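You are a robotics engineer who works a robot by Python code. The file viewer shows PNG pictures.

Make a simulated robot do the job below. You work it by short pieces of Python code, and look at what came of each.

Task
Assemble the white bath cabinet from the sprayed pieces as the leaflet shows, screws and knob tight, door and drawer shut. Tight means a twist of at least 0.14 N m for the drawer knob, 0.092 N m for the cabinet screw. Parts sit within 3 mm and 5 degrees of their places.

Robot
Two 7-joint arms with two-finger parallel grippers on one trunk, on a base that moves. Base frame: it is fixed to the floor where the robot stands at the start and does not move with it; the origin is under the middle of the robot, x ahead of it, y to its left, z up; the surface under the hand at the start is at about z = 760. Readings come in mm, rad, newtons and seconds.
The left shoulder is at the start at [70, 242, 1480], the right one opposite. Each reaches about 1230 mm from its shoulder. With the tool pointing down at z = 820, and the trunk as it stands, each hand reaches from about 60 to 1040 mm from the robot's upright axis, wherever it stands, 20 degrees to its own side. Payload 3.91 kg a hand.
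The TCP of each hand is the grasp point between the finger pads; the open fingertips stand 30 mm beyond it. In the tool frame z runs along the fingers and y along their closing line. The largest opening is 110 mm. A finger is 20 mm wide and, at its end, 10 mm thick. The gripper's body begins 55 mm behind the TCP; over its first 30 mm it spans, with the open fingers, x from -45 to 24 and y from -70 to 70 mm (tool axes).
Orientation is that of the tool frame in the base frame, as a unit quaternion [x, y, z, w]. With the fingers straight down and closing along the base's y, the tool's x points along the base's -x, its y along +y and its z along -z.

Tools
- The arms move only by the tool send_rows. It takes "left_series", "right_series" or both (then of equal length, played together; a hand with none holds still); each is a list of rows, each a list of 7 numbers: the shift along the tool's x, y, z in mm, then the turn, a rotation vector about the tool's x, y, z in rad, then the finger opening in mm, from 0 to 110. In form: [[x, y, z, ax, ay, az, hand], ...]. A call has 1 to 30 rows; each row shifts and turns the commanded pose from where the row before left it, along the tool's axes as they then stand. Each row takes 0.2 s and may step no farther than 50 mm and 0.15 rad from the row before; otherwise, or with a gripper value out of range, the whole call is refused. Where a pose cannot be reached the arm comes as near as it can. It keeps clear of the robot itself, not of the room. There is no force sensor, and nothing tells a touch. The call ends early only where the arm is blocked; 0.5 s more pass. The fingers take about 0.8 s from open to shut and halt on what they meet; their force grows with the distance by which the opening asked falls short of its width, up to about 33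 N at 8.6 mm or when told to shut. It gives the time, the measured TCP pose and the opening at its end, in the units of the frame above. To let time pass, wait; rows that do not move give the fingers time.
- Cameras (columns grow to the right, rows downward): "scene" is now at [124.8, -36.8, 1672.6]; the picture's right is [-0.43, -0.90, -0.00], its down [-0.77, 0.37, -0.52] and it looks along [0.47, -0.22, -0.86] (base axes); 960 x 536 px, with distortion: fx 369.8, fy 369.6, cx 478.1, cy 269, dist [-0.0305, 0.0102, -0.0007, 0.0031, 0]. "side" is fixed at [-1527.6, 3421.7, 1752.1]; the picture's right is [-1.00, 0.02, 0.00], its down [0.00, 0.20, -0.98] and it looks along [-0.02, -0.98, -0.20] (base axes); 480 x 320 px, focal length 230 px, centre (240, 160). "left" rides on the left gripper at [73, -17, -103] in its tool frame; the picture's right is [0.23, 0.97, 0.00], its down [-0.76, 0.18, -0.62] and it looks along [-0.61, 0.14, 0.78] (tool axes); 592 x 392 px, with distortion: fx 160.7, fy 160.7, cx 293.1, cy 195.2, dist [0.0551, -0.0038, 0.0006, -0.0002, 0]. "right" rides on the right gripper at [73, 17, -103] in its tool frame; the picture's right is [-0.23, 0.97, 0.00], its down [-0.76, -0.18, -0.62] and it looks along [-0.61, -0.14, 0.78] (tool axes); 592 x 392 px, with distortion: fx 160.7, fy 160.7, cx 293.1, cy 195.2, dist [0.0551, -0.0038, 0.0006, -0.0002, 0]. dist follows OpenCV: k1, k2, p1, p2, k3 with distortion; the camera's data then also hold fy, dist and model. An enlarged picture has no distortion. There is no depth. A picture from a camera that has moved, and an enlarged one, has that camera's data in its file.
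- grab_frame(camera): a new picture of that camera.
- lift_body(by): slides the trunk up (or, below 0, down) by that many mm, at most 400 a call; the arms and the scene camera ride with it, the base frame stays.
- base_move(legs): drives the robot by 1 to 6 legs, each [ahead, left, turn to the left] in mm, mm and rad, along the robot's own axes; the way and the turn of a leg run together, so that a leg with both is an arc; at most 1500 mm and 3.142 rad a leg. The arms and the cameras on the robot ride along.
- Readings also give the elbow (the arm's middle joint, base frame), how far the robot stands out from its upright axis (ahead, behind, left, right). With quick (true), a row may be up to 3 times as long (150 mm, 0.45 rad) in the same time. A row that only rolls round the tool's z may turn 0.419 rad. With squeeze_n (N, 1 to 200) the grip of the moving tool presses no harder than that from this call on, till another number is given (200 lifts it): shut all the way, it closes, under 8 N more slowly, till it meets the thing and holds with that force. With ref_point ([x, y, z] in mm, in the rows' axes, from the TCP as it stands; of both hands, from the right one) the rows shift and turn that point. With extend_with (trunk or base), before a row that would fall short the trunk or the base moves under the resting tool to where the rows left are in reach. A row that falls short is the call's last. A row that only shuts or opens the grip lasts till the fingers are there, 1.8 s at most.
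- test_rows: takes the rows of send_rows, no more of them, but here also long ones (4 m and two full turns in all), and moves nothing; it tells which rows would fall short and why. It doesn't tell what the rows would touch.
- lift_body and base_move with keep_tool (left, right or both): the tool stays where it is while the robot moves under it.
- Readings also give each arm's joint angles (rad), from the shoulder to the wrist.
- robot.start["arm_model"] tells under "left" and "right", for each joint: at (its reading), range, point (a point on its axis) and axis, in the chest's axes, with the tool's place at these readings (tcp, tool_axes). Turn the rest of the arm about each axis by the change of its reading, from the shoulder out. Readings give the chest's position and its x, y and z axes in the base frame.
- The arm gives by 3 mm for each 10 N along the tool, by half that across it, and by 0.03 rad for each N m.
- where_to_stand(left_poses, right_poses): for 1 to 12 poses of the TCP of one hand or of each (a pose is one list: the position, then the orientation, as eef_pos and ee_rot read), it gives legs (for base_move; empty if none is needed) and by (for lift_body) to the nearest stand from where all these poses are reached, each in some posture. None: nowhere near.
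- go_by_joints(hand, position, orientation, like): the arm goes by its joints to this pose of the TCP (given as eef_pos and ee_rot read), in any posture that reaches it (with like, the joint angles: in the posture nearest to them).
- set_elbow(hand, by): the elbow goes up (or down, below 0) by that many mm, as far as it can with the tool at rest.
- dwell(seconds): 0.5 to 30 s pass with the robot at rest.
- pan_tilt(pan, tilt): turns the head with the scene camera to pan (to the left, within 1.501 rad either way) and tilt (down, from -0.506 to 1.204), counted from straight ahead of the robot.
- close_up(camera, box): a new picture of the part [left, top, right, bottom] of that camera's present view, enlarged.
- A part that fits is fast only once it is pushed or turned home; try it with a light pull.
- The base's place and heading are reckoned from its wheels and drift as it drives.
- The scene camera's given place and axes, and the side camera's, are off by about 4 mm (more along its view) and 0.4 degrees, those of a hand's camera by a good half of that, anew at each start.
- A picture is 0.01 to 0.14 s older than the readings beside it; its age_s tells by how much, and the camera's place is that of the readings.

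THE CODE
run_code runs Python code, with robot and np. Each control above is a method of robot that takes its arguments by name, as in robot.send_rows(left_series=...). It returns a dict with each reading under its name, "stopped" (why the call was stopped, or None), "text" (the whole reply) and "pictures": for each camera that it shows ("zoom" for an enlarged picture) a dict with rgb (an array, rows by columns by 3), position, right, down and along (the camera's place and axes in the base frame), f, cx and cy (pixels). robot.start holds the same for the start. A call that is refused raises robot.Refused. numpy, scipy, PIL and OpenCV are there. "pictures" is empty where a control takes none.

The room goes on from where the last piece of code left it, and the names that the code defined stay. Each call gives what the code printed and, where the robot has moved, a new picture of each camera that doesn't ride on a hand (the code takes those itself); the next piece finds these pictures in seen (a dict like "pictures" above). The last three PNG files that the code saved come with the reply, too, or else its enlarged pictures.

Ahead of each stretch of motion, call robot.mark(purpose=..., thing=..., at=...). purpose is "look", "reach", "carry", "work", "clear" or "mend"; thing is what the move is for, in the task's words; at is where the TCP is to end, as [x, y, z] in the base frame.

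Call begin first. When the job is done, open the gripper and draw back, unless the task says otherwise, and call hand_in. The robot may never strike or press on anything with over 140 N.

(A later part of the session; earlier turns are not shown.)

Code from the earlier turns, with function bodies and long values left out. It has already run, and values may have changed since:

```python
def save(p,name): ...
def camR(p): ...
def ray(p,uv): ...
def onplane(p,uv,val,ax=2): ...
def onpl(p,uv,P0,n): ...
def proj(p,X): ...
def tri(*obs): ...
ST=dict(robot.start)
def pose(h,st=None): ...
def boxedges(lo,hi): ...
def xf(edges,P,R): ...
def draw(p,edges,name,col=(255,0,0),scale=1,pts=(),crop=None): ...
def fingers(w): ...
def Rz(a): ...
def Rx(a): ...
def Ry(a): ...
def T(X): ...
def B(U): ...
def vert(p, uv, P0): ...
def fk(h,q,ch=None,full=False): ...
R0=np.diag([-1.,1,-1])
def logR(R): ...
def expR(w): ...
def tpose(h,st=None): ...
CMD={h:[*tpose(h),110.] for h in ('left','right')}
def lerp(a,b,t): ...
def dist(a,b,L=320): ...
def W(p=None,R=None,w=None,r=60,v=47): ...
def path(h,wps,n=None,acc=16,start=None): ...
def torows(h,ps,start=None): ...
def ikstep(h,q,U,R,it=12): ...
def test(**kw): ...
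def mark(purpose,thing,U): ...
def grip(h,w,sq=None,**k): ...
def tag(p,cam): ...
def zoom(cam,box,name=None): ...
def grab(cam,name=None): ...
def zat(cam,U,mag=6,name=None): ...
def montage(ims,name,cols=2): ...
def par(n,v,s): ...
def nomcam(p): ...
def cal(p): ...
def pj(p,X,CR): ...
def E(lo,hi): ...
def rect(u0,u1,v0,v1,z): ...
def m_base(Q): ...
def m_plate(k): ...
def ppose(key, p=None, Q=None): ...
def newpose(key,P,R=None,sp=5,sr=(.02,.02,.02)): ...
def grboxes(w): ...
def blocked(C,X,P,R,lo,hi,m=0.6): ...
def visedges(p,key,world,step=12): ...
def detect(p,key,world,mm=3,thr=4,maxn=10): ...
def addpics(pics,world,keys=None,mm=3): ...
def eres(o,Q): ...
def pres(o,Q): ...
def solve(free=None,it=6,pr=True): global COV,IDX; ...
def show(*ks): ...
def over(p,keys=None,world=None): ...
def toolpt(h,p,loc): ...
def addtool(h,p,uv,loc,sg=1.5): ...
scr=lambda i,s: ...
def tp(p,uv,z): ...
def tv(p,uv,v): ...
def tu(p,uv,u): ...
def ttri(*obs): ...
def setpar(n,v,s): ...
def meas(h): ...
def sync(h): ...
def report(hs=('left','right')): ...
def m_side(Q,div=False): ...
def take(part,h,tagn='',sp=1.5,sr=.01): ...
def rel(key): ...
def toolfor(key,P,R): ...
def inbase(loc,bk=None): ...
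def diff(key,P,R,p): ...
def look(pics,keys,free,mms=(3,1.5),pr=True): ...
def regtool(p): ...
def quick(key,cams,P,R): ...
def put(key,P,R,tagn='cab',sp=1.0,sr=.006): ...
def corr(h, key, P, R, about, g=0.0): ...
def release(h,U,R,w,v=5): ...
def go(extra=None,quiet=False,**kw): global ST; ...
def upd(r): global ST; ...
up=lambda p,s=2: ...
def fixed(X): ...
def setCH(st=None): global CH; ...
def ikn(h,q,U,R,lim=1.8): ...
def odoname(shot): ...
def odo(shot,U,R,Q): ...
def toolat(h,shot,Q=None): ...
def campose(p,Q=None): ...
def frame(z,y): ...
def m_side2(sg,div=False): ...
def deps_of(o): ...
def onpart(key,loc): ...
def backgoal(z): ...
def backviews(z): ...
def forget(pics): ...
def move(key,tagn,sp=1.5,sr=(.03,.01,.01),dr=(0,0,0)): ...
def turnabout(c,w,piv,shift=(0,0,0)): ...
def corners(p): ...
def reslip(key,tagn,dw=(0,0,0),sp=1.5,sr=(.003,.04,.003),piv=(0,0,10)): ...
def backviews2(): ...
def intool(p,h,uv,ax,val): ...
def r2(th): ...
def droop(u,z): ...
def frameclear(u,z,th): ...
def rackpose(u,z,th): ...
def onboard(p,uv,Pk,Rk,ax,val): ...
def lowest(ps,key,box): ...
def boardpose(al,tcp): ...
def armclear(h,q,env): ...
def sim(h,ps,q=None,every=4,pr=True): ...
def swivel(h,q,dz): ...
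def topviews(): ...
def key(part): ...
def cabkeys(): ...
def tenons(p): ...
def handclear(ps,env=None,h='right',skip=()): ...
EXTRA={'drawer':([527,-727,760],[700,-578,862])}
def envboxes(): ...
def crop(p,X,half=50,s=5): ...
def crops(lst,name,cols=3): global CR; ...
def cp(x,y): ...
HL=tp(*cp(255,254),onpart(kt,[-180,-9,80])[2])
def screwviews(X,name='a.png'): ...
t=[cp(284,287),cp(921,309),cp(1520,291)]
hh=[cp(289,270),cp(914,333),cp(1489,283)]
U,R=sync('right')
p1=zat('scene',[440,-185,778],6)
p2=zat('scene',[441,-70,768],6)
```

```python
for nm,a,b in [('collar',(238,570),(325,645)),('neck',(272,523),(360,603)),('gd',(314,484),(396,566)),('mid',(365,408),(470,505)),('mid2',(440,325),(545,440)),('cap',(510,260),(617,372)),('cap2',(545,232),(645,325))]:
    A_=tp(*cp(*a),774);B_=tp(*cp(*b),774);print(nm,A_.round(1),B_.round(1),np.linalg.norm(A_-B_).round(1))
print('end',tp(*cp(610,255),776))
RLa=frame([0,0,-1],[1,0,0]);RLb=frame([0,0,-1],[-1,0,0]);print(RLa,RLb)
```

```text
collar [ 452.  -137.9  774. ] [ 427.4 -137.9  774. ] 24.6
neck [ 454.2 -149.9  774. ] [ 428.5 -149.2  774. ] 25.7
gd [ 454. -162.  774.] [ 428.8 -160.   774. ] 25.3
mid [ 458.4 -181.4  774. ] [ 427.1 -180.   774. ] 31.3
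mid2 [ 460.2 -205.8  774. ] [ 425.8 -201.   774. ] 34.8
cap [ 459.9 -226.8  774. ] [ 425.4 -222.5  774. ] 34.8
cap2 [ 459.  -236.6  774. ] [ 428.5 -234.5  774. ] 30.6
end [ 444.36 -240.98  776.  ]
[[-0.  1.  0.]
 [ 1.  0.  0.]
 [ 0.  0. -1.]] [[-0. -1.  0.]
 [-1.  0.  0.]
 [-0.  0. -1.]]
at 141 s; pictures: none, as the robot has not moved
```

```python
RLu=expR(np.array([-np.pi/2,0,0]))@RLb;print(RLu)
Gs=np.array([441.,-158,794.5])
ps1=path('left',[W([500,-90,1080],None,50,r=100),W(Gs+[0,0,110],RLb,50,r=60),W(Gs+[0,0,45],RLb,50,v=25)])
q,_,_,_=sim('left',ps1);print(handclear(ps1,h='left'))
ps2=path('left',[W(Gs,RLb,50)],start=ps1[-1]);q,*_=sim('left',ps2,q=q)
HO=np.array([600,-178,1190.])
ps3=path('left',[W(Gs+[0,0,120],RLb,0,r=60),W([470,-157,1130],expR(np.array([-1.1,0,0]))@RLb,r=80),W(HO+[0,21,0],RLu)],start=ps2[-1]);q,*_=sim('left',ps3,q=q)
pr_=path('right',[W([637,-176,1130],R0,50,r=40),W(HO+[0,0,135],R0,50)]);qr,*_=sim('right',pr_,every=2)
pr2=path('right',[W(HO+[0,0,62],R0,50),W([635,-178,1225],R0),W([635,-538,1225],R0)],start=pr_[-1]);qr,*_=sim('right',pr2,q=qr,every=2)
print(ST['chest'] if 'chest' in ST else [k for k in ST])
```

```text
[[ 0. -1.  0.]
 [-0.  0. -1.]
 [ 1.  0. -0.]]
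3 [ 557.  -49. 1117.] [ 0.74  0.8  -1.26  2.25  0.48 -0.68 -1.14] elb [ 548.  616. 1190.] wr [ 516.  117. 1216.] (88, 'fore-frame@rack2') 
7 [ 488. -104. 1044.] [ 0.88  0.66 -1.51  2.16  0.58 -0.73 -1.43] elb [ 590.  534. 1194.] wr [ 478.   47. 1171.] (65, 'fore-frame@rack2') 
11 [ 471. -123.  994.] [ 1.15  0.52 -1.79  2.04  0.91 -0.8  -1.88] elb [ 653.  442. 1271.] wr [ 488.  -17. 1159.] (114, 'fore-frame@rack2') 
15 [ 454. -143.  944.] [ 1.29  0.31 -1.97  1.9   1.11 -0.96 -2.27] elb [ 671.  323. 1319.] wr [ 468.  -95. 1134.] (84, 'fore-top@cab') 
19 [ 441. -158.  869.] [ 1.3   0.12 -2.11  1.74  1.16 -1.08 -2.54] elb [ 649.  225. 1314.] wr [ 433. -154. 1067.] (60, 'fore-top@cab') 
21 [ 441. -158.  840.] [ 1.26  0.11 -2.13  1.69  1.14 -1.06 -2.55] elb [ 640.  219. 1296.] wr [ 432. -155. 1037.] (50, 'fore-top@cab') 
left min clearance (50, 'fore-top@cab') max err 0.001 limit margin 0.26
(20, 'top@cab', 14)
3 [ 441. -158.  794.] [ 1.21  0.09 -2.16  1.61  1.11 -1.02 -2.58] elb [ 627.  214. 1268.] wr [ 432. -155.  992.] (47, 'fore-top@cab') 
left min clearance (47, 'fore-top@cab') max err 0.001 limit margin 0.41
3 [ 442. -158.  906.] [ 1.34  0.15 -2.09  1.8   1.16 -1.08 -2.52] elb [ 658.  234. 1336.] wr [ 433. -148. 1102.] (78, 'fore-top@cab') 
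7 [ 454. -158. 1011.] [ 1.36  0.36 -1.98  2.05  0.8  -0.87 -2.36] elb [ 682.  342. 1355.] wr [ 445.  -65. 1185.] (146, 'fore-top@cab') 
11 [ 469. -157. 1105.] [ 1.22  0.55 -1.79  2.18  0.38 -0.64 -2.24] elb [ 664.  452. 1305.] wr [ 460.    3. 1219.] (154, 'fore-frame@rack2') 
15 [ 558. -157. 1171.] [ 0.98  0.67 -1.48  2.08  0.08 -0.24 -2.17] elb [ 615.  529. 1234.] wr [ 549.   34. 1207.] (103, 'fore-frame@rack2') 
18 [ 600. -157. 1190.] [ 0.87  0.66 -1.32  2.01  0.01 -0.07 -2.16] elb [ 591.  537. 1197.] wr [ 591.   36. 1197.] (77, 'fore-frame@rack2') 
left min clearance (46, 'fore-top@cab') max err 0.0 limit margin 0.33
1 [ 636. -176. 1092.] [ 1.26  0.66 -1.55  1.86  1.26 -1.51  0.85] elb [ 271. -511. 1346.] wr [ 627. -164. 1288.] (175, 'upper-wall') 
3 [ 629. -176. 1171.] [ 1.33  0.7  -1.49  1.92  1.37 -1.56  0.85] elb [ 264. -525. 1379.] wr [ 620. -173. 1368.] (160, 'upper-win') 
5 [ 612. -177. 1260.] [ 1.42  0.72 -1.43  1.99  1.48 -1.65  0.88] elb [ 259. -535. 1420.] wr [ 604. -174. 1457.] (148, 'upper-win') 
7 [ 601. -178. 1318.] [ 1.47  0.73 -1.38  2.01  1.56 -1.71  0.9 ] elb [ 256. -539. 1447.] wr [ 593. -175. 1515.] (144, 'upper-win') 
8 [ 600. -178. 1325.] [ 1.48  0.73 -1.38  2.01  1.57 -1.72  0.9 ] elb [ 256. -540. 1450.] wr [ 591. -175. 1522.] (143, 'upper-win') 
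right min clearance (143, 'upper-win') max err 0.001 limit margin 0.29
1 [ 600. -178. 1294.] [ 1.45  0.74 -1.4   2.02  1.53 -1.69  0.9 ] elb [ 254. -540. 1435.] wr [ 592. -175. 1491.] (142, 'upper-win') 
3 [ 631. -193. 1228.] [ 1.39  0.72 -1.45  1.93  1.44 -1.62  0.83] elb [ 258. -533. 1406.] wr [ 622. -190. 1425.] (149, 'upper-win') 
5 [ 635. -285. 1225.] [ 1.38  0.82 -1.44  1.86  1.45 -1.6   0.66] elb [ 210. -560. 1412.] wr [ 626. -282. 1422.] (102, 'upper-win') 
7 [ 635. -377. 1225.] [ 1.39  0.91 -1.43  1.78  1.46 -1.58  0.49] elb [ 169. -578. 1419.] wr [ 626. -374. 1422.] (69, 'upper-win') 
9 [ 635. -469. 1225.] [ 1.39  0.96 -1.42  1.66  1.47 -1.57  0.32] elb [ 141. -589. 1425.] wr [ 626. -466. 1422.] (53, 'upper-win') 
11 [ 635. -530. 1225.] [ 1.39  0.98 -1.42  1.56  1.47 -1.57  0.2 ] elb [ 130. -592. 1428.] wr [ 626. -527. 1422.] (48, 'upper-win') 
12 [ 635. -538. 1225.] [ 1.39  0.99 -1.42  1.55  1.47 -1.57  0.19] elb [ 129. -592. 1428.] wr [ 626. -535. 1422.] (48, 'upper-win') 
right min clearance (48, 'upper-win') max err 0.0 limit margin 0.3
['stopped', 'text', 't', 'left_eef_pos', 'left_ee_rot', 'left_width', 'left_joint angles', 'left_elbow', 'right_eef_pos', 'right_ee_rot', 'right_width', 'right_joint angles', 'right_elbow', 'trunk travel left (down, up)', 'robot x, y, heading', 'stands out', 'chest position', 'chest axes', 'head pan, tilt', 'pictures', 'arm_model', "left joints allow a turn about the tool's z of", "right joints allow a turn about the tool's z of", 'stopped in row 7 (right hand)', 'stopped in row 11 (left hand)']
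at 141 s; pictures: none, as the robot has not moved
```

```python
def rz(a): return expR(np.array([0,0,a]))
def rx(a): return expR(np.array([a,0,0]))
def ry(a): return expR(np.array([0,a,0]))
ps1=path('left',[W([450,-100,1100],expR(0.45*logR(RLb@CMD['left'][1].T))@CMD['left'][1],50,r=140),W(Gs+[0,0,110],RLb,50,r=60),W(Gs+[0,0,45],RLb,50,v=25)])
q,_,_,_=sim('left',ps1);print(handclear(ps1,h='left'))
ps2=path('left',[W(Gs,RLb,50)],start=ps1[-1]);q0,*_=sim('left',ps2,q=q)
HO=np.array([520,-190,1175.])
for yw in (0,0.35):
    RH=rz(yw)@RLu
    ps3=path('left',[W(Gs+[0,0,100],RLb,0,r=60),W([455,-160,1080],rx(-1.0)@RLb,r=100),W(HO-21*RH[:,2],RH)],start=ps2[-1]);q,*_=sim('left',ps3,q=q0);print(handclear(ps3,h='left',skip=('table',)))
pr_=path('right',[W([637,-176,1130],R0,50,r=40),W(HO+[0,0,135],R0,50)]);qr,*_=sim('right',pr_,every=2)
```

```text
3 [ 581.  -24. 1148.] [ 1.01  0.88 -1.42  2.24  0.85 -0.65 -1.48] elb [ 594.  632. 1285.] wr [ 562.  133. 1266.] (158, 'fore-frame@rack2') 
7 [ 489.  -79. 1109.] [ 1.13  0.69 -1.6   2.23  0.92 -0.85 -1.73] elb [ 641.  527. 1289.] wr [ 498.   48. 1259.] (157, 'fore-frame@rack2') 
11 [ 447. -118. 1038.] [ 1.23  0.47 -1.78  2.1   1.05 -0.99 -2.05] elb [ 668.  410. 1305.] wr [ 466.  -39. 1217.] (160, 'fore-frame@rack2') 
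15 [ 443. -145.  948.] [ 1.28  0.27 -1.95  1.9   1.14 -1.11 -2.41] elb [ 666.  299. 1313.] wr [ 448. -118. 1143.] (96, 'fore-top@cab') 
19 [ 441. -158.  847.] [ 1.22  0.14 -2.06  1.7   1.11 -1.12 -2.58] elb [ 638.  238. 1276.] wr [ 432. -155. 1044.] (53, 'fore-top@cab') 
20 [ 441. -158.  840.] [ 1.21  0.14 -2.07  1.69  1.1  -1.11 -2.59] elb [ 636.  237. 1272.] wr [ 432. -155. 1037.] (51, 'fore-top@cab') 
left min clearance (51, 'fore-top@cab') max err 0.0 limit margin 0.26
(47, 'top@cab', 15)
3 [ 441. -158.  794.] [ 1.16  0.12 -2.09  1.61  1.07 -1.07 -2.61] elb [ 623.  232. 1246.] wr [ 432. -155.  992.] (48, 'fore-top@cab') 
left min clearance (48, 'fore-top@cab') max err 0.001 limit margin 0.39
3 [ 442. -158.  901.] [ 1.27  0.18 -2.03  1.81  1.09 -1.12 -2.54] elb [ 654.  257. 1305.] wr [ 433. -142. 1097.] (76, 'fore-top@cab') 
7 [ 449. -159.  996.] [ 1.26  0.39 -1.92  2.04  0.71 -0.88 -2.4 ] elb [ 670.  364. 1309.] wr [ 440.  -57. 1165.] (138, 'fore-top@cab') 
11 [ 464. -161. 1085.] [ 1.1   0.56 -1.72  2.15  0.3  -0.61 -2.28] elb [ 642.  465. 1256.] wr [ 455.    5. 1189.] (112, 'fore-frame@rack2') 
15 [ 511. -168. 1162.] [ 0.82  0.62 -1.38  2.11 -0.03 -0.26 -2.2 ] elb [ 578.  520. 1169.] wr [ 502.   25. 1184.] (55, 'fore-frame@rack2') 
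17 [ 520. -169. 1175.] [ 0.76  0.61 -1.31  2.1  -0.07 -0.19 -2.19] elb [ 561.  521. 1149.] wr [ 511.   24. 1182.] (43, 'fore-frame@rack2') 
left min clearance (43, 'fore-frame@rack2') max err 0.001 limit margin 0.36
(52, 'top@cab', 6)
3 [ 442. -158.  904.] [ 1.27  0.19 -2.02  1.82  1.08 -1.11 -2.54] elb [ 656.  259. 1306.] wr [ 433. -140. 1101.] (78, 'fore-top@cab') 
7 [ 449. -159. 1001.] [ 1.25  0.4  -1.91  2.05  0.69 -0.86 -2.39] elb [ 670.  369. 1307.] wr [ 440.  -53. 1168.] (141, 'fore-top@cab') 
11 [ 465. -162. 1091.] [ 1.05  0.56 -1.68  2.17  0.21 -0.67 -2.23] elb [ 632.  469. 1237.] wr [ 444.    8. 1189.] (100, 'fore-frame@rack2') 
15 [ 505. -169. 1163.] [ 0.69  0.55 -1.32  2.18 -0.35 -0.62 -2.02] elb [ 538.  501. 1115.] wr [ 439.   15. 1184.] (18, 'fore-frame@rack2') 
17 [ 513. -170. 1175.] [ 0.63  0.53 -1.26  2.17 -0.44 -0.6  -1.99] elb [ 517.  498. 1094.] wr [ 439.   12. 1182.] (2, 'fore-frame@rack2') 
left min clearance (2, 'fore-frame@rack2') max err 0.0 limit margin 0.33
(52, 'top@cab', 6)
1 [ 636. -176. 1094.] [ 1.27  0.66 -1.55  1.87  1.26 -1.51  0.85] elb [ 271. -512. 1347.] wr [ 627. -165. 1290.] (174, 'upper-wall') 
3 [ 610. -179. 1172.] [ 1.33  0.73 -1.49  1.97  1.37 -1.56  0.87] elb [ 250. -533. 1380.] wr [ 601. -176. 1369.] (145, 'upper-win') 
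5 [ 559. -185. 1250.] [ 1.4   0.81 -1.43  2.11  1.47 -1.64  0.92] elb [ 219. -556. 1416.] wr [ 550. -182. 1447.] (109, 'upper-win') 
7 [ 524. -189. 1303.] [ 1.45  0.85 -1.38  2.18  1.56 -1.69  0.95] elb [ 198. -569. 1441.] wr [ 516. -186. 1500.] (88, 'upper-win') 
8 [ 520. -190. 1310.] [ 1.46  0.86 -1.38  2.19  1.57 -1.7   0.96] elb [ 195. -570. 1444.] wr [ 511. -187. 1507.] (86, 'upper-win') 
right min clearance (86, 'upper-win') max err 0.001 limit margin 0.31
at 141 s; pictures: none, as the robot has not moved
```

```python
for HO in (np.array([540,-200,1195.]),np.array([600,-200,1195.])):
  for yw in (-0.2,-0.4):
    RH=rz(yw)@RLu
    ps3=path('left',[W(Gs+[0,0,100],RLb,0,r=60),W([460,-165,1100],rx(-0.9)@RLb,r=100),W(HO-21*RH[:,2],RH)],start=ps2[-1]);q,c,e,m=sim('left',ps3,q=q0,every=100);print(HO,yw,q.round(2),T(fk('left',q,full=True)[2])[3].round(),handclear(ps3,h='left',skip=('table',)))
```

```text
17 [ 544. -179. 1195.] [ 1.01  0.63 -1.49  2.01  0.29  0.05 -2.38] elb [ 624.  507. 1238.] wr [ 573.   10. 1202.] (104, 'fore-frame@rack2') 
left min clearance (48, 'fore-top@cab') max err 0.0 limit margin 0.36
[ 540. -200. 1195.] -0.2 [ 1.01  0.63 -1.49  2.01  0.29  0.05 -2.38] [ 624.  507. 1238.] (51, 'top@cab', 5)
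18 [ 548. -181. 1195.] [ 1.29  0.6  -1.78  1.92  0.51  0.33 -2.47] elb [ 671.  475. 1340.] wr [ 613.   -2. 1202.] (164, 'fore-top@cab') 
left min clearance (48, 'fore-top@cab') max err 0.0 limit margin 0.37
[ 540. -200. 1195.] -0.4 [ 1.29  0.6  -1.78  1.92  0.51  0.33 -2.47] [ 671.  475. 1340.] (51, 'top@cab', 6)
18 [ 604. -179. 1195.] [ 1.12  0.64 -1.56  1.91  0.4   0.17 -2.41] elb [ 644.  505. 1279.] wr [ 633.   10. 1202.] (128, 'fore-frame@rack2') 
left min clearance (48, 'fore-top@cab') max err 0.0 limit margin 0.37
[ 600. -200. 1195.] -0.2 [ 1.12  0.64 -1.56  1.91  0.4   0.17 -2.41] [ 644.  505. 1279.] (51, 'top@cab', 6)
18 [ 608. -181. 1195.] [ 1.39  0.59 -1.88  1.81  0.57  0.46 -2.46] elb [ 683.  464. 1383.] wr [ 673.   -2. 1202.] (165, 'fore-top@cab') 
left min clearance (48, 'fore-top@cab') max err 0.0 limit margin 0.37
[ 600. -200. 1195.] -0.4 [ 1.39  0.59 -1.88  1.81  0.57  0.46 -2.46] [ 683.  464. 1383.] (51, 'top@cab', 5)
at 141 s; pictures: none, as the robot has not moved
```

```python
HO=np.array([560,-200,1195.]);YH=-0.15;RH=rz(YH)@RLu;RA=rz(np.pi+YH)@R0
U,R=CMD['right'][:2]
mark('clear','cabinet screw',U+[0,0,40])
grip('right',20,quiet=True)
pr_=path('right',[W(U+[0,0,45],R,20,r=20,v=25),W([600,-190,1220],rz(1.4)@R0,38,r=150),W(HO+[0,0,135],RA,52)])
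print(len(pr_),len(ps1));print(sim('right',pr_,every=5)[1:])
ps1=path('left',[W([450,-100,1100],expR(0.45*logR(RLb@CMD['left'][1].T))@CMD['left'][1],50,r=140),W(Gs+[0,0,110],RLb,50,r=60),W(Gs+[0,0,40],RLb,50,v=25)],n=len(pr_))
for i in range(0,len(pr_),3): print(i,pr_[i][0].round(),ps1[i][0].round(),np.linalg.norm(pr_[i][0]-ps1[i][0]).round())
a=screwviews(HL+[0,0,3],'a.png')
```

```text
25 21
4 [ 626. -180. 1138.] [ 1.34  0.69 -1.56  1.92  1.3  -1.54  0.51] elb [ 267. -522. 1378.] wr [ 615. -165. 1334.] (164, 'upper-win') 
9 [ 608. -187. 1194.] [ 1.42  0.74 -1.56  1.98  1.41 -1.54 -0.19] elb [ 250. -540. 1416.] wr [ 597. -180. 1390.] (140, 'upper-win') 
14 [ 591. -192. 1246.] [ 1.49  0.78 -1.54  2.03  1.5  -1.57 -0.89] elb [ 236. -551. 1447.] wr [ 581. -189. 1443.] (122, 'upper-win') 
19 [ 573. -197. 1295.] [ 1.54  0.81 -1.51  2.07  1.57 -1.61 -1.6 ] elb [ 222. -559. 1473.] wr [ 564. -194. 1492.] (108, 'upper-win') 
24 [ 560. -200. 1330.] [ 1.58  0.83 -1.48  2.1   1.62 -1.65 -2.09] elb [ 213. -564. 1488.] wr [ 551. -197. 1527.] (100, 'upper-win') 
right min clearance (100, 'upper-win') max err 0.001 limit margin 0.36
(100, np.float64(0.0008535573155144983), np.float64(0.36130667560152685))
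0 [ 636. -176. 1072.] [ 637.    8. 1169.] 208.0
3 [ 630. -178. 1127.] [ 595.  -16. 1153.] 168.0
6 [ 619. -182. 1160.] [ 534.  -51. 1131.] 159.0
9 [ 608. -187. 1194.] [ 481.  -85. 1103.] 187.0
12 [ 598. -190. 1226.] [ 452. -111. 1059.] 236.0
15 [ 587. -193. 1256.] [ 446. -129. 1003.] 297.0
18 [ 576. -196. 1285.] [ 443. -146.  945.] 369.0
21 [ 565. -199. 1315.] [ 441. -157.  878.] 456.0
24 [ 560. -200. 1330.] [ 441. -158.  834.] 511.0
at 142 s; pictures: scene, side, a.png
```

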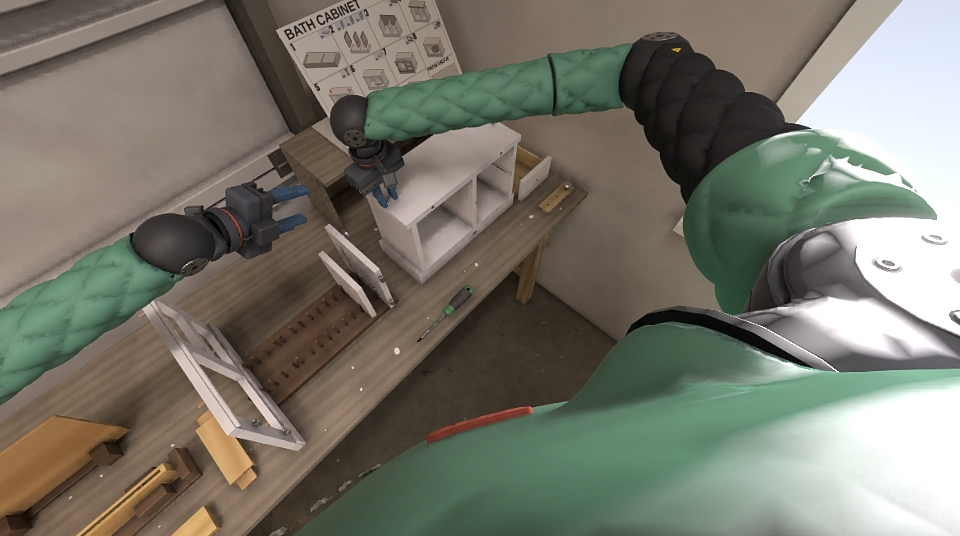

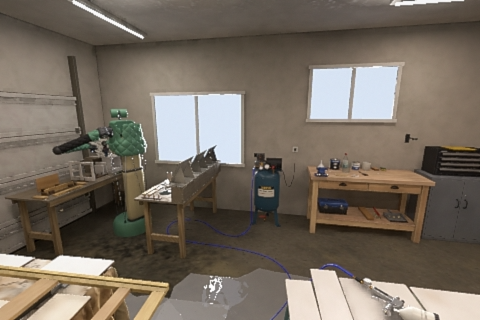

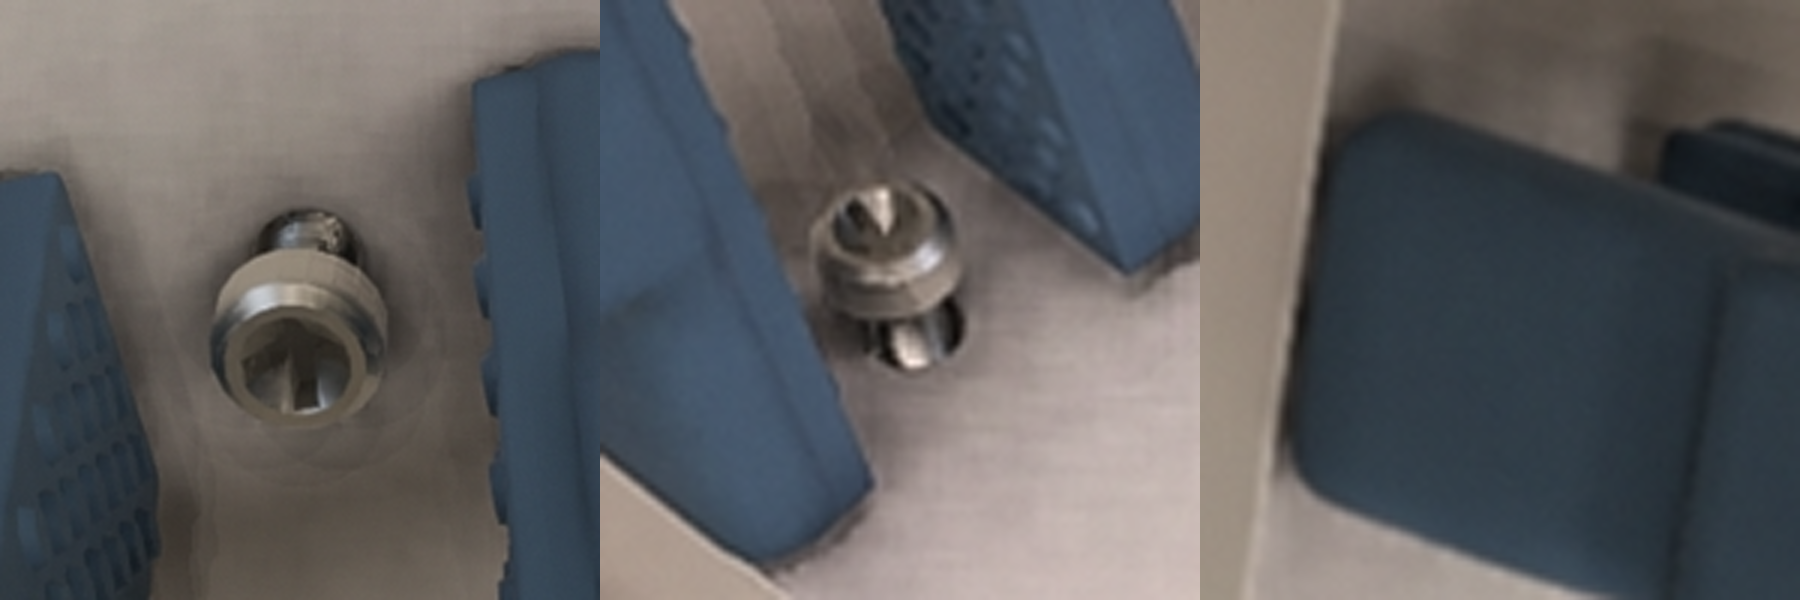

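```python
print('head L',ttri(cp(295,367),cp(878,221)))
mark('reach','screwdriver',Gs)
go(left=ps1,right=pr_)
pl=grab('left','l.png')
p1=zat('left',[441,-150,774],3);p2=zat('scene',[441,-160,774],6);p3=zat('left',[441,-40,766],6)
crops([(p1,[441,-160,774],190,1.6),(p2,[441,-160,774],200,1.5),(p3,[441,-40,766],100,3)],'a.png')
```

```text
head L (array([ 633.2, -176.8, 1044.5]), [0.1, 0.1])
t 147.9 rows 25
left at [ 441.6 -159.2  834.5] err [ 0.6 -1.2  0. ] mrad [4. 3. 9.] read-cam [ 5.4  4.8 -0.3] w 50.1 q [ 1.19  0.16 -2.06  1.67  1.08 -1.11 -2.59] elb [ 634.  249. 1269.]
right at [ 560.6 -199.9 1329.8] err [ 0.6  0.1 -0.2] mrad [9. 2. 2.] read-cam [5.9 5.5 0.2] w 52.2 q [ 1.56  0.8  -1.48  2.09  1.61 -1.64 -2.09] elb [ 219. -558. 1485.]
at 148 s; pictures: scene, side, l.png, a.png
```

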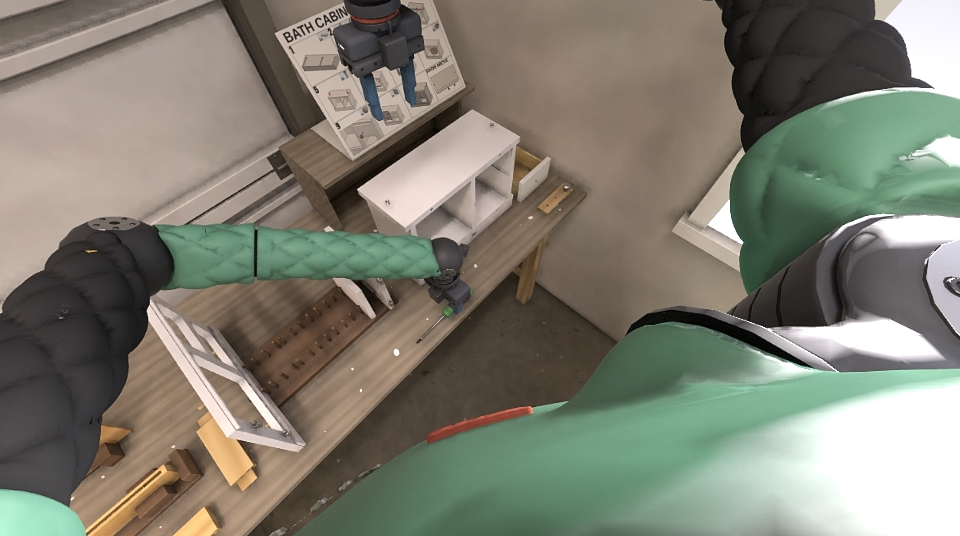

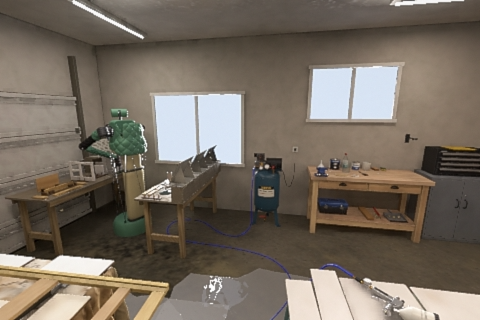

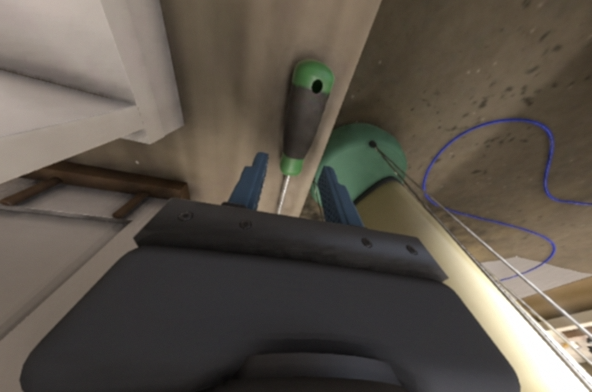

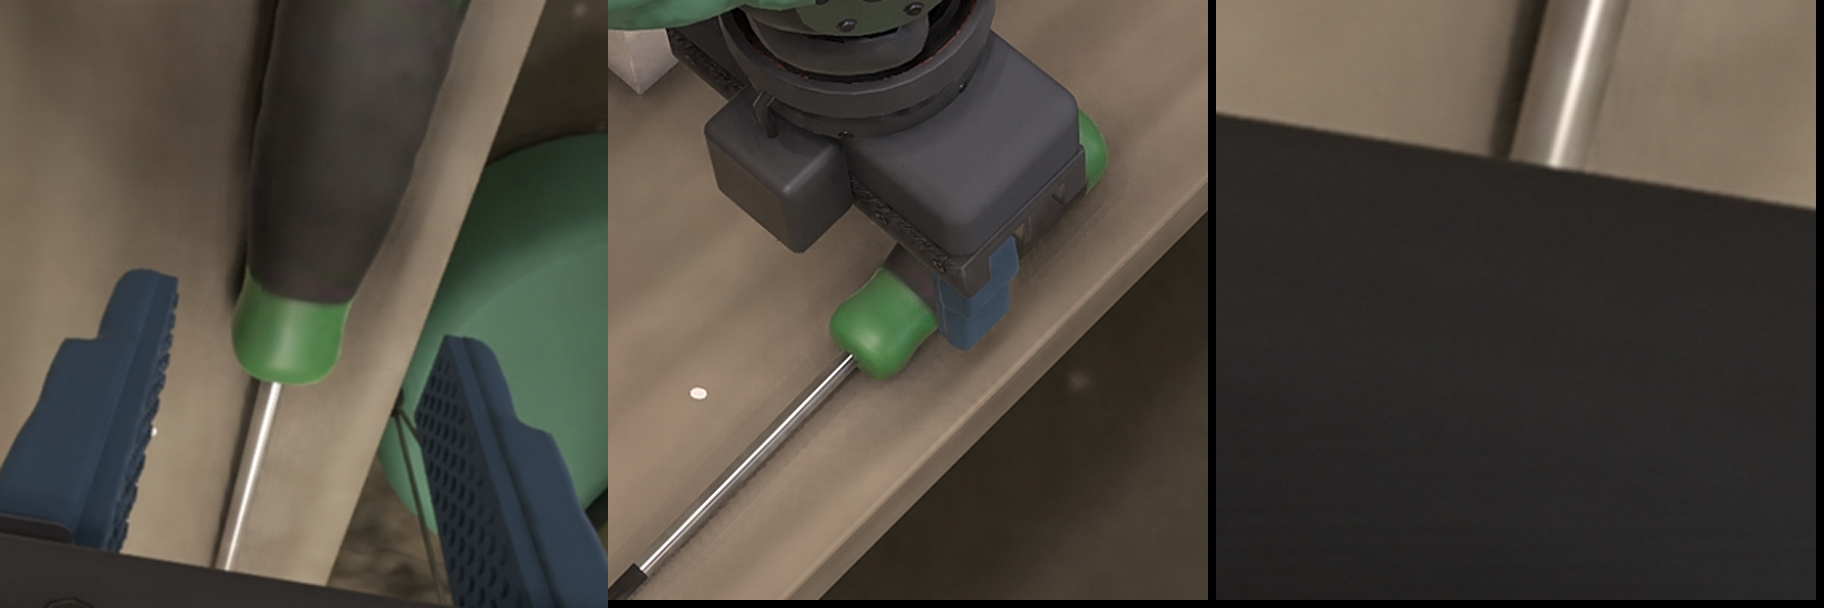

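```python
print(tp(*cp(273,386),770.5),tp(*cp(226,566),768.5))
print('collar',tp(*cp(233,330),772),tp(*cp(345,335),772),'body',tp(*cp(256,130),774),tp(*cp(424,140),774))
print('scene shaft',tp(*cp(851,360),770.5),tp(*cp(643,570),766.5))
zl=zat('left',[441,-215,780],4,'b.png')
```

```text
[ 441.52 -128.96  770.5 ] [441.62 -61.15 768.5 ]
collar [ 454.28 -142.95  772.  ] [ 427.92 -147.79  772.  ] body [ 457.94 -188.87  774.  ] [ 424.56 -194.81  774.  ]
scene shaft [ 441.43 -135.65  770.5 ] [441.19 -50.16 766.5 ]
at 148 s; pictures: b.png
```

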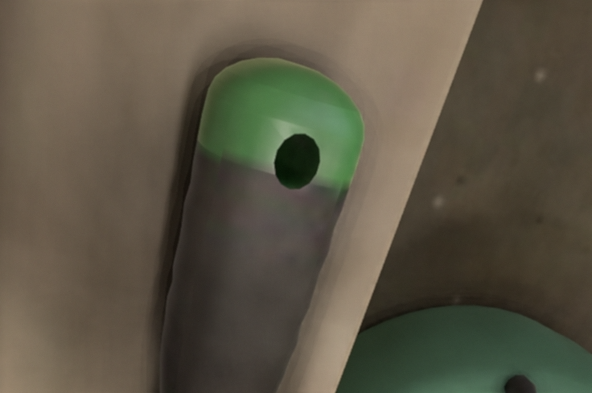

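```python
sync('left')
RP=rx(-0.048)@RLb;Gs=np.array([441.4,-152.5,794.3])
go(left=path('left',[W(Gs,RP,44,v=20)]))
grip('left',0,sq=200)
SD_pick=[x.copy() for x in meas('left')]
p1=zat('left',[441,-150,774],3);p2=zat('scene',[441,-130,774],6)
crops([(p1,[441,-160,774],190,1.6),(p2,[441,-130,774],200,1.5)],'a.png')
```

```text
t 149.8 rows 4
left at [ 441.3 -153.2  795.3] err [-0.1 -0.7  1. ] mrad [ 0. -7. -1.] read-cam [ 4.9  5.2 -0.4] w 43.9 q [ 1.14  0.17 -2.08  1.64  0.99 -1.04 -2.58] elb [ 623.  258. 1246.]
t 150.9 rows 1
left at [ 442.1 -153.5  795.6] err [ 0.7 -1.   1.3] mrad [-3. -1.  0.] read-cam [5.6 5.  0.1] w 26.4 q [ 1.14  0.17 -2.08  1.64  1.   -1.03 -2.59] elb [ 623.  258. 1246.]
at 151 s; pictures: scene, side, a.png
```

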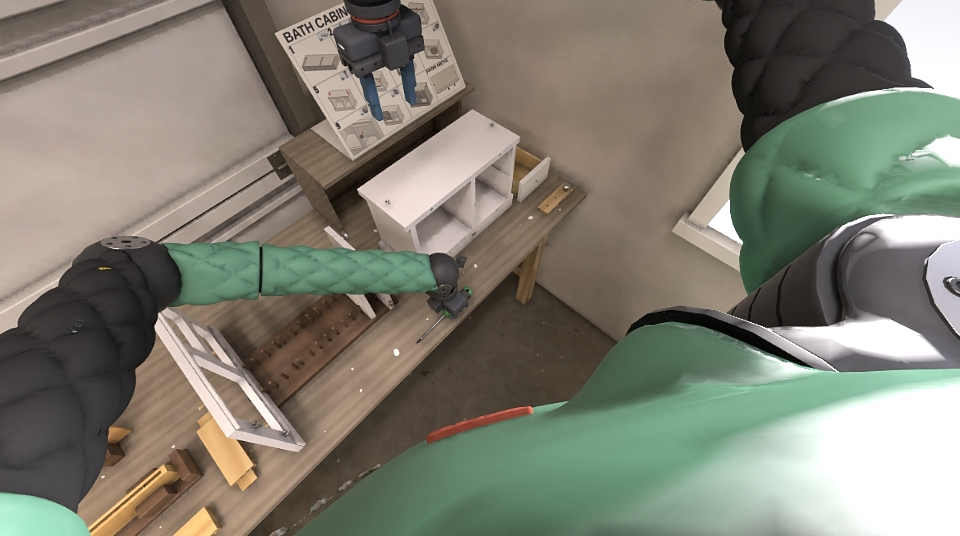

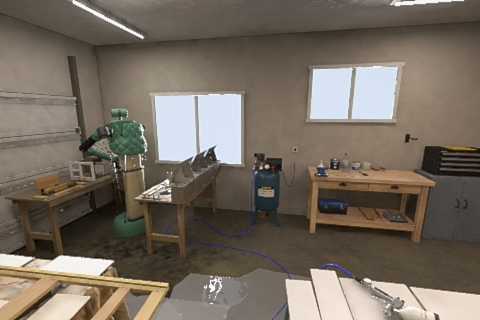

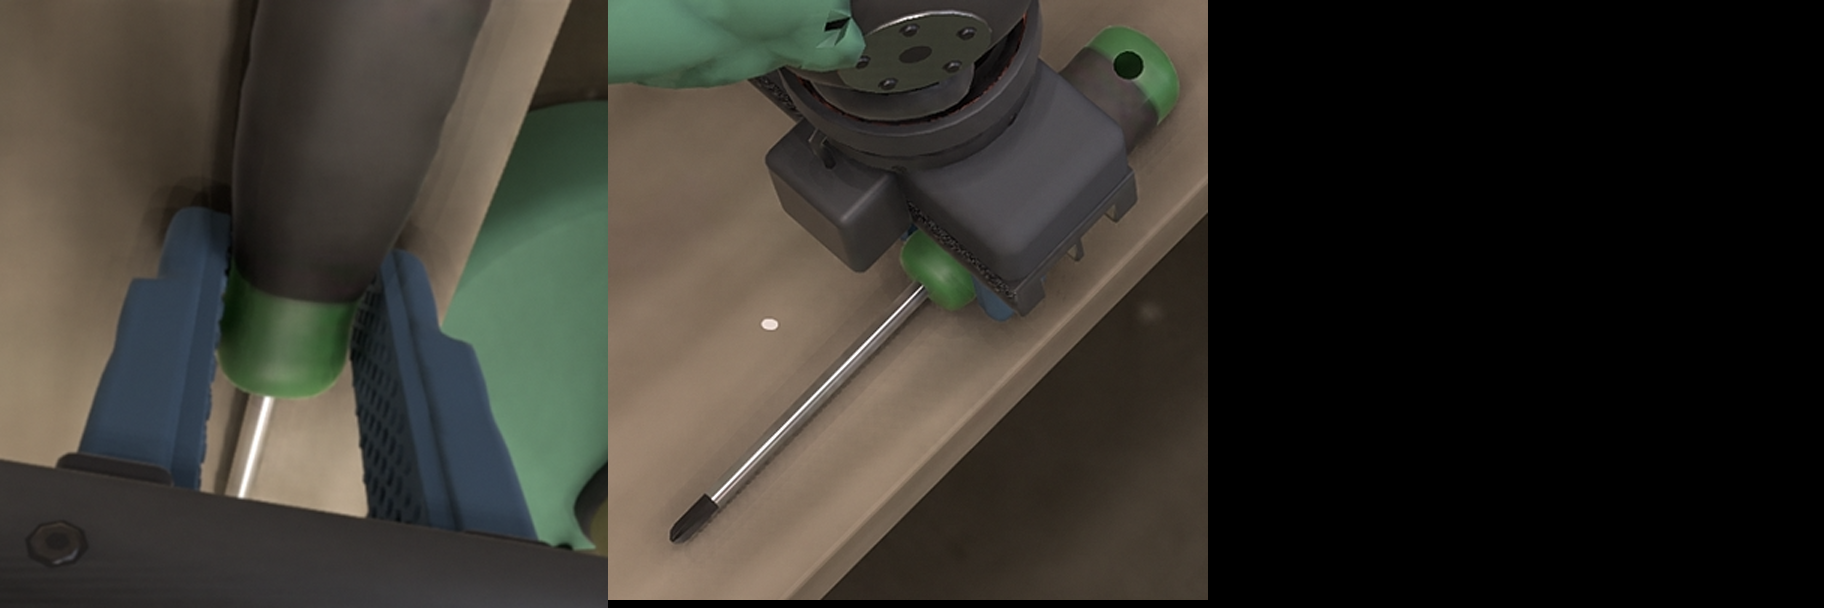

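```python
U,R=sync('left')
UH=HO-24.2*RH[:,2]
ps3=path('left',[W(U+[0,0,100],R,0,r=60),W([465,-165,1100],rx(-0.9)@RLb,r=100),W(UH,RH,v=40)])
print(sim('left',ps3,every=5)[1:],handclear(ps3,h='left',skip=('table',)))
for b in ps3[::2]: print((b[0]+b[1]@[-120,0,24]).round(),(b[0]+b[1]@[88,0,24]).round())
mark('carry','screwdriver',UH)
go(left=ps3)
pr=grab('right','r.png')
p1=zat('right',HO+[0,0,70],3);p2=zat('scene',HO+[0,0,-10],3);p3=zat('left',HO+[0,0,40],2)
crops([(p1,HO+[0,0,70],190,1.6),(p2,HO+[0,0,-10],260,1.15),(p3,HO+[0,0,40],190,1.6)],'a.png')
```

```text
4 [ 447. -156.  935.] [ 1.27  0.26 -1.98  1.9   0.98 -1.06 -2.51] elb [ 664.  296. 1309.] wr [ 438. -112. 1128.] (96, 'fore-top@cab') 
9 [ 464. -163. 1069.] [ 1.23  0.49 -1.8   2.13  0.59 -0.77 -2.38] elb [ 668.  417. 1306.] wr [ 456.  -27. 1212.] (157, 'fore-frame@rack2') 
14 [ 524. -172. 1157.] [ 1.09  0.63 -1.59  2.09  0.35 -0.28 -2.37] elb [ 639.  500. 1265.] wr [ 532.   14. 1215.] (125, 'fore-frame@rack2') 
18 [ 564. -176. 1195.] [ 0.98  0.64 -1.45  2.    0.29  0.02 -2.39] elb [ 618.  514. 1230.] wr [ 583.   15. 1202.] (99, 'fore-frame@rack2') 
left min clearance (54, 'fore-top@cab') max err 0.0 limit margin 0.37
(54, np.float64(0.00028073314345043737), np.float64(0.36743173591469613)) (49, 'top@cab', 5)
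[442. -35. 773.] [ 442. -243.  784.]
[442. -35. 831.] [ 442. -243.  844.]
[447. -44. 886.] [ 447. -247.  931.]
[453. -61. 917.] [ 453. -249. 1006.]
[459. -82. 951.] [ 459. -246. 1080.]
[ 472. -108.  983.] [ 471. -239. 1145.]
[ 495. -135. 1010.] [ 493. -230. 1196.]
[ 523. -163. 1035.] [ 521. -218. 1235.]
[ 550. -189. 1063.] [ 549. -205. 1270.]
[ 560. -200. 1075.] [ 560. -200. 1283.]
t 155.1 rows 19
left at [ 562.7 -175.1 1194.6] err [-0.9  0.9 -0.4] mrad [ 6. -0.  1.] read-cam [ 5.6  6.6 -0.5] w 26.3 q [ 0.96  0.66 -1.43  2.    0.28  0.03 -2.4 ] elb [ 607.  524. 1231.]
at 155 s; pictures: scene, side, r.png, a.png
```

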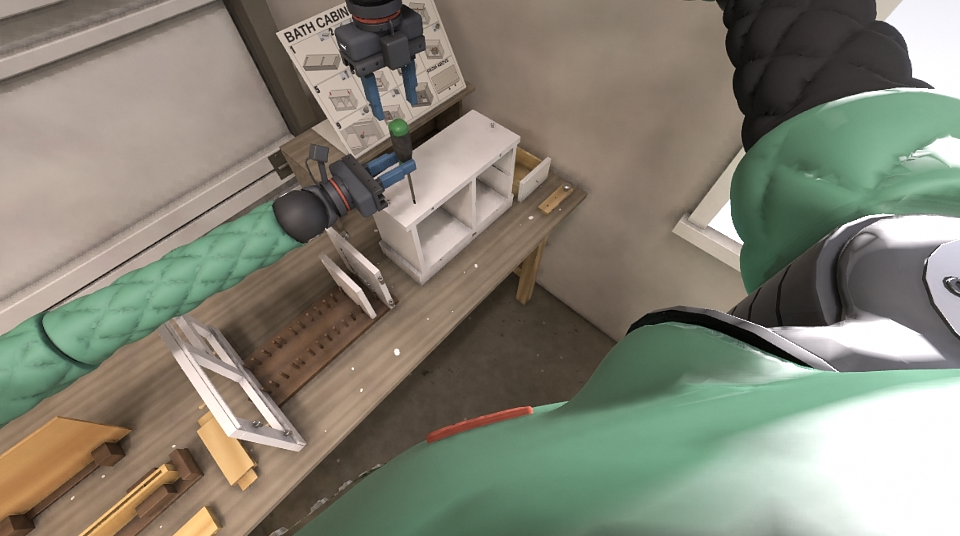

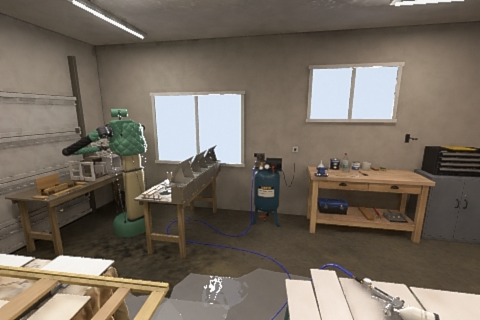

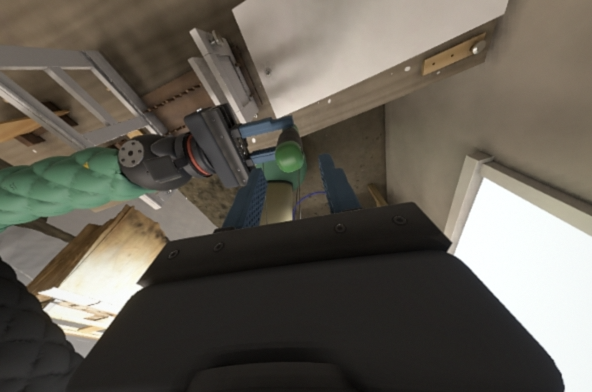

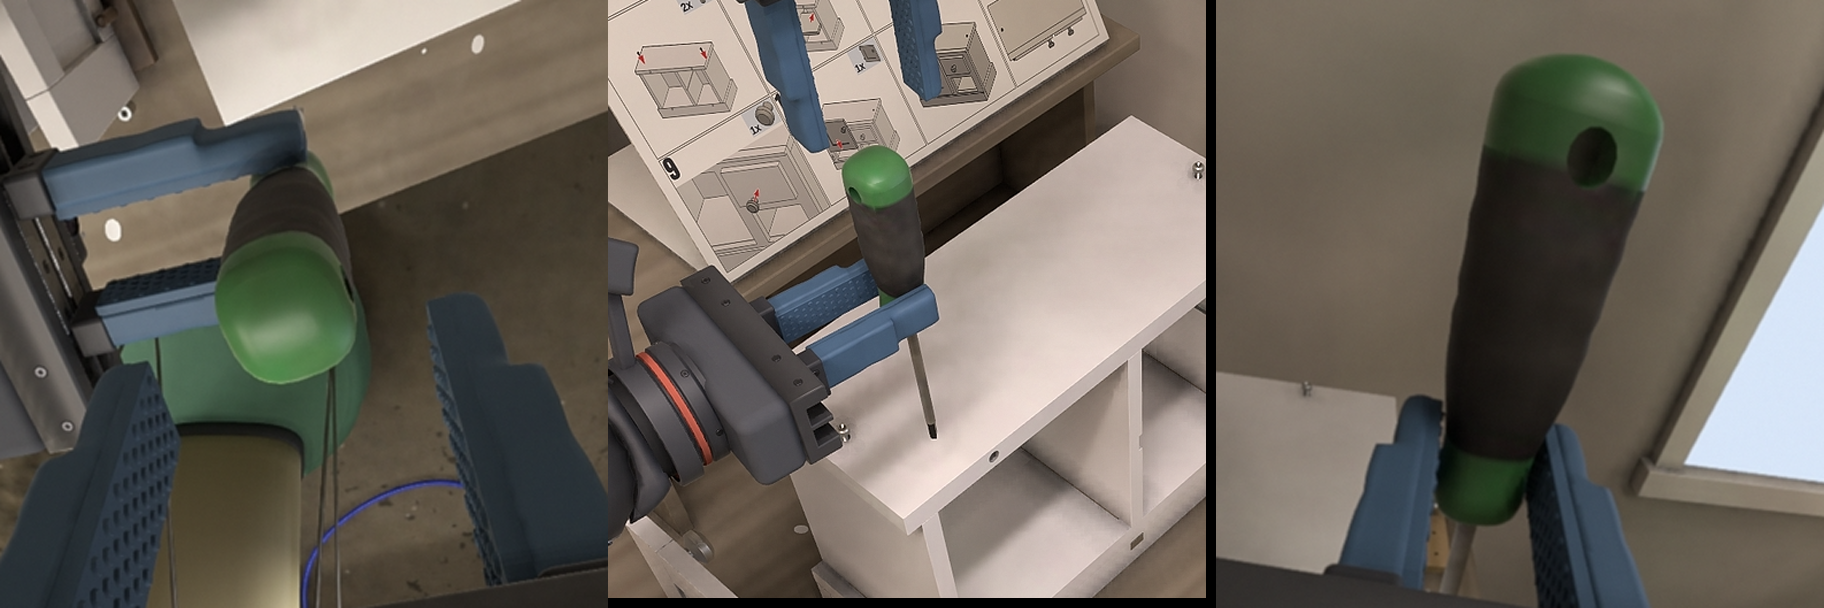

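```python
p1=zat('right',HO+[0,0,70],6);p2=zat('scene',HO+[0,0,55],6);p3=zat('scene',HO+[0,0,-70],6);p4=zat('left',HO+[0,0,55],3);p5=zat('left',HO+[0,0,-20],6)
crops([(p1,HO+[0,0,70],150,2),(p2,HO+[0,0,55],150,2),(p3,HO+[0,0,-70],150,2),(p4,HO+[0,0,55],190,1.578),(p5,HO+[0,0,-20],150,2)],'a.png')
```

```text
at 155 s; pictures: a.png
```

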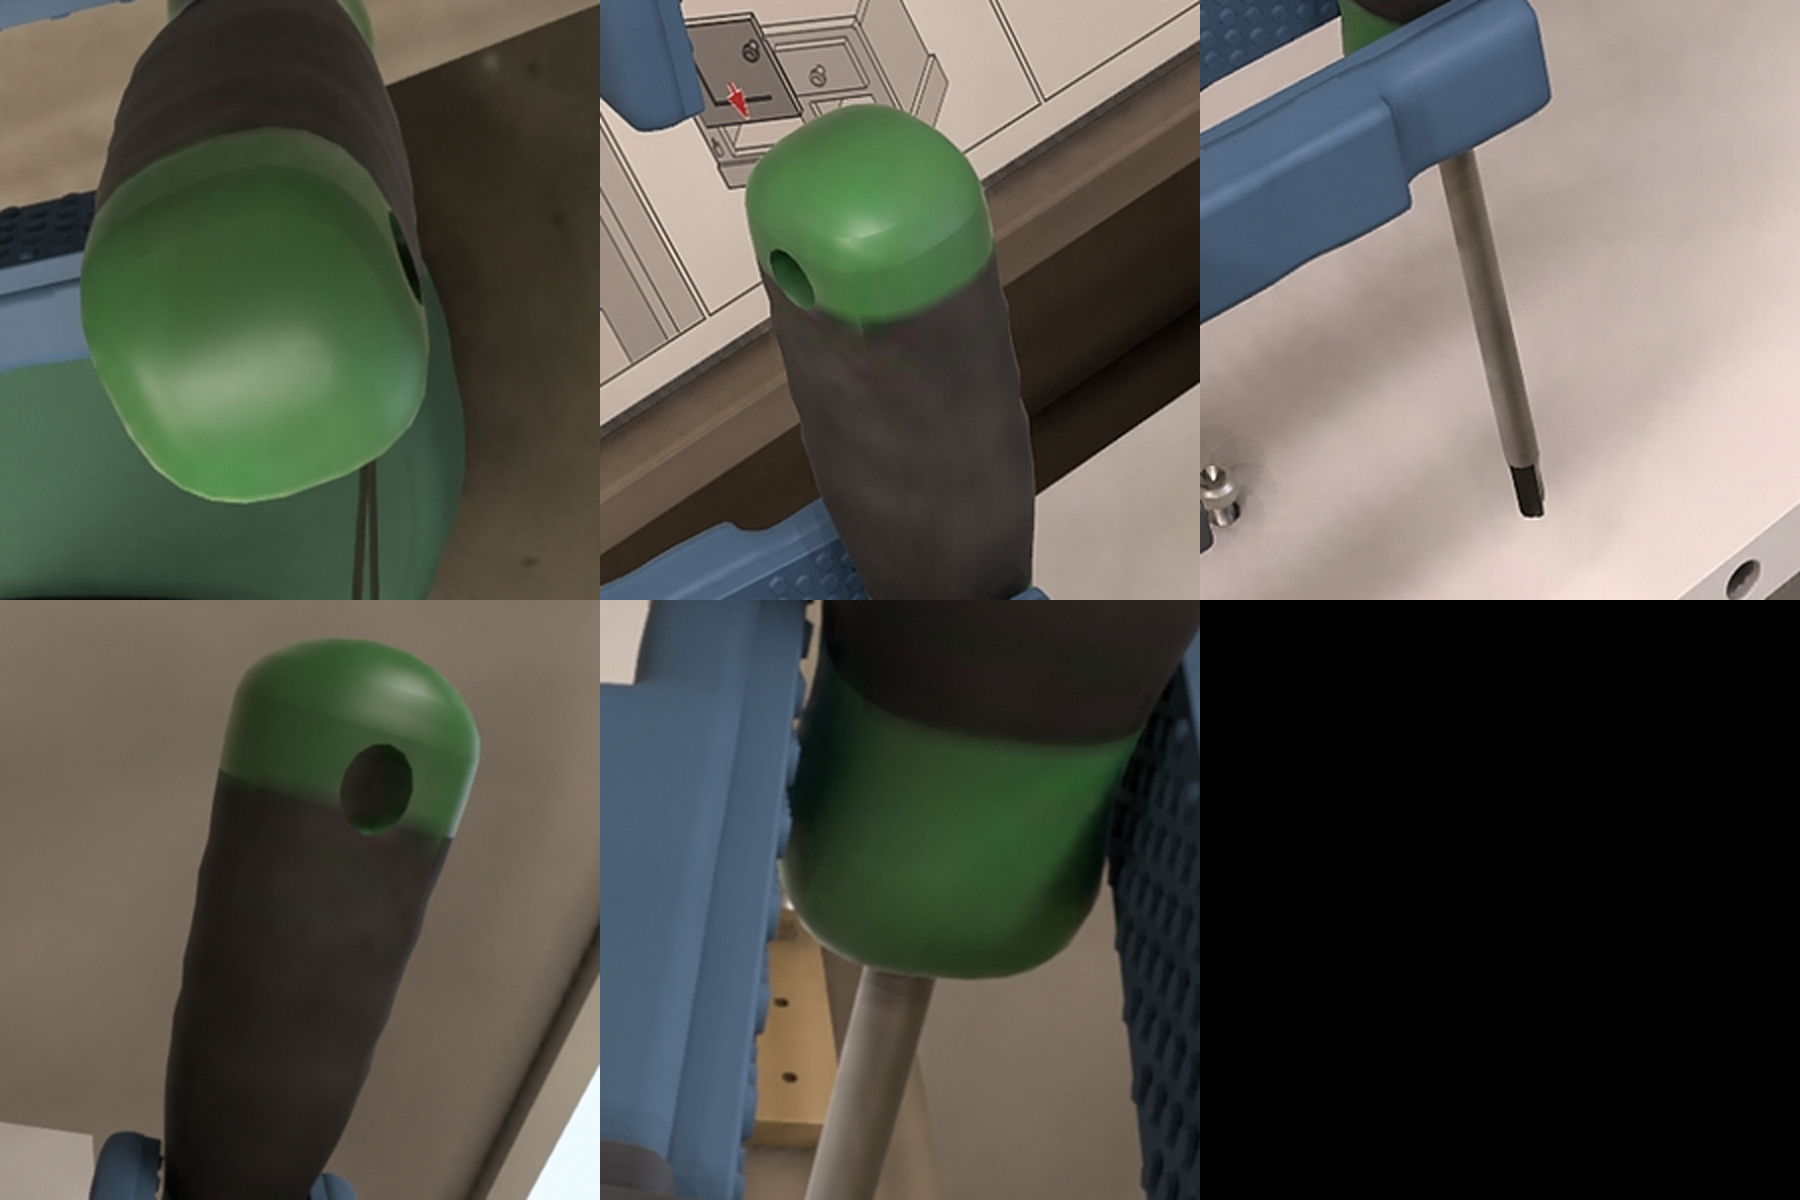

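```python
from scipy.optimize import least_squares
def tray(o):
    a,d=ray(cal(o[0]),o[1]);d=T(d);return T(a),d/np.linalg.norm(d)
def fitline(obs,P0,z1,z2):
    rs=[tray(o) for o in obs]
    def f(x):
        A=np.array([x[0],x[1],z1]);Bq=np.array([x[2],x[3],z2]);e=(Bq-A)/np.linalg.norm(Bq-A);out=[]
        for o,d in rs:
            n=np.cross(d,e);out.append((o-A)@n/np.linalg.norm(n))
        return np.array(out)
    s=least_squares(f,[P0[0],P0[1],P0[0],P0[1]]);x=s.x
    return np.array([x[0],x[1],z1]),np.array([x[2],x[3],z2]),s.fun.round(2)
def online(o,A,Bq):
    a,d=tray(o);e=(Bq-A)/np.linalg.norm(Bq-A);t=np.linalg.lstsq(np.c_[e,-d],a-A,rcond=None)[0];return A+t[0]*e
A_,B_,res=fitline([cp(877,252),cp(916,450),cp(1457,160),cp(1520,455),cp(336,803),cp(899,975),cp(843,1195),cp(255,315)],HO,1260,1075)
print(A_.round(1),B_.round(1),res)
print('tip',online(cp(1533,516),A_,B_),'black',online(cp(1520,452),A_,B_),'top',online(cp(365,650),A_,B_),'capline',online(cp(336,803),A_,B_))
U,R=meas('left');print('in left tool',((A_-U)@R).round(1),((B_-U)@R).round(1))
```

```text
[ 559.3 -196.2 1260. ] [ 559.2 -197.  1075. ] [-0.84 -0.03 -0.38  0.25  0.1   0.18 -0.14 -0.97]
tip [ 559.24 -196.98 1073.39] black [ 559.24 -196.91 1090.24] top [ 559.27 -196.11 1277.6 ] capline [ 559.27 -196.18 1261.82]
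in left tool [65.5  0.3 21. ] [-119.5    0.1   22.8]
at 155 s; pictures: none, as the robot has not moved
```

```python
sync('right')
UG=np.array([559.3,-196.2,1252.])
mark('reach','screwdriver',UG)
go(right=path('right',[W(UG,RA,46,v=25)]))
p1=zat('right',UG,3);p2=zat('scene',UG,6);p3=zat('left',UG,3)
crops([(p1,UG,190,1.578),(p2,UG,200,1.5),(p3,UG,190,1.578)],'a.png')
U,R=meas('right');print('in right tool',((A_-U)@R).round(1),((B_-U)@R).round(1))
```

```text
t 156.8 rows 5
right at [ 559.1 -197.4 1252. ] err [-0.2 -1.2  0. ] mrad [-3.  5.  3.] read-cam [6.  5.6 0.3] w 45.7 q [ 1.48  0.8  -1.54  2.09  1.49 -1.58 -2.09] elb [ 222. -557. 1452.]
in right tool [-0.  -1.2 -8. ] [  0.9  -1.2 177. ]
at 157 s; pictures: scene, side, a.png
```

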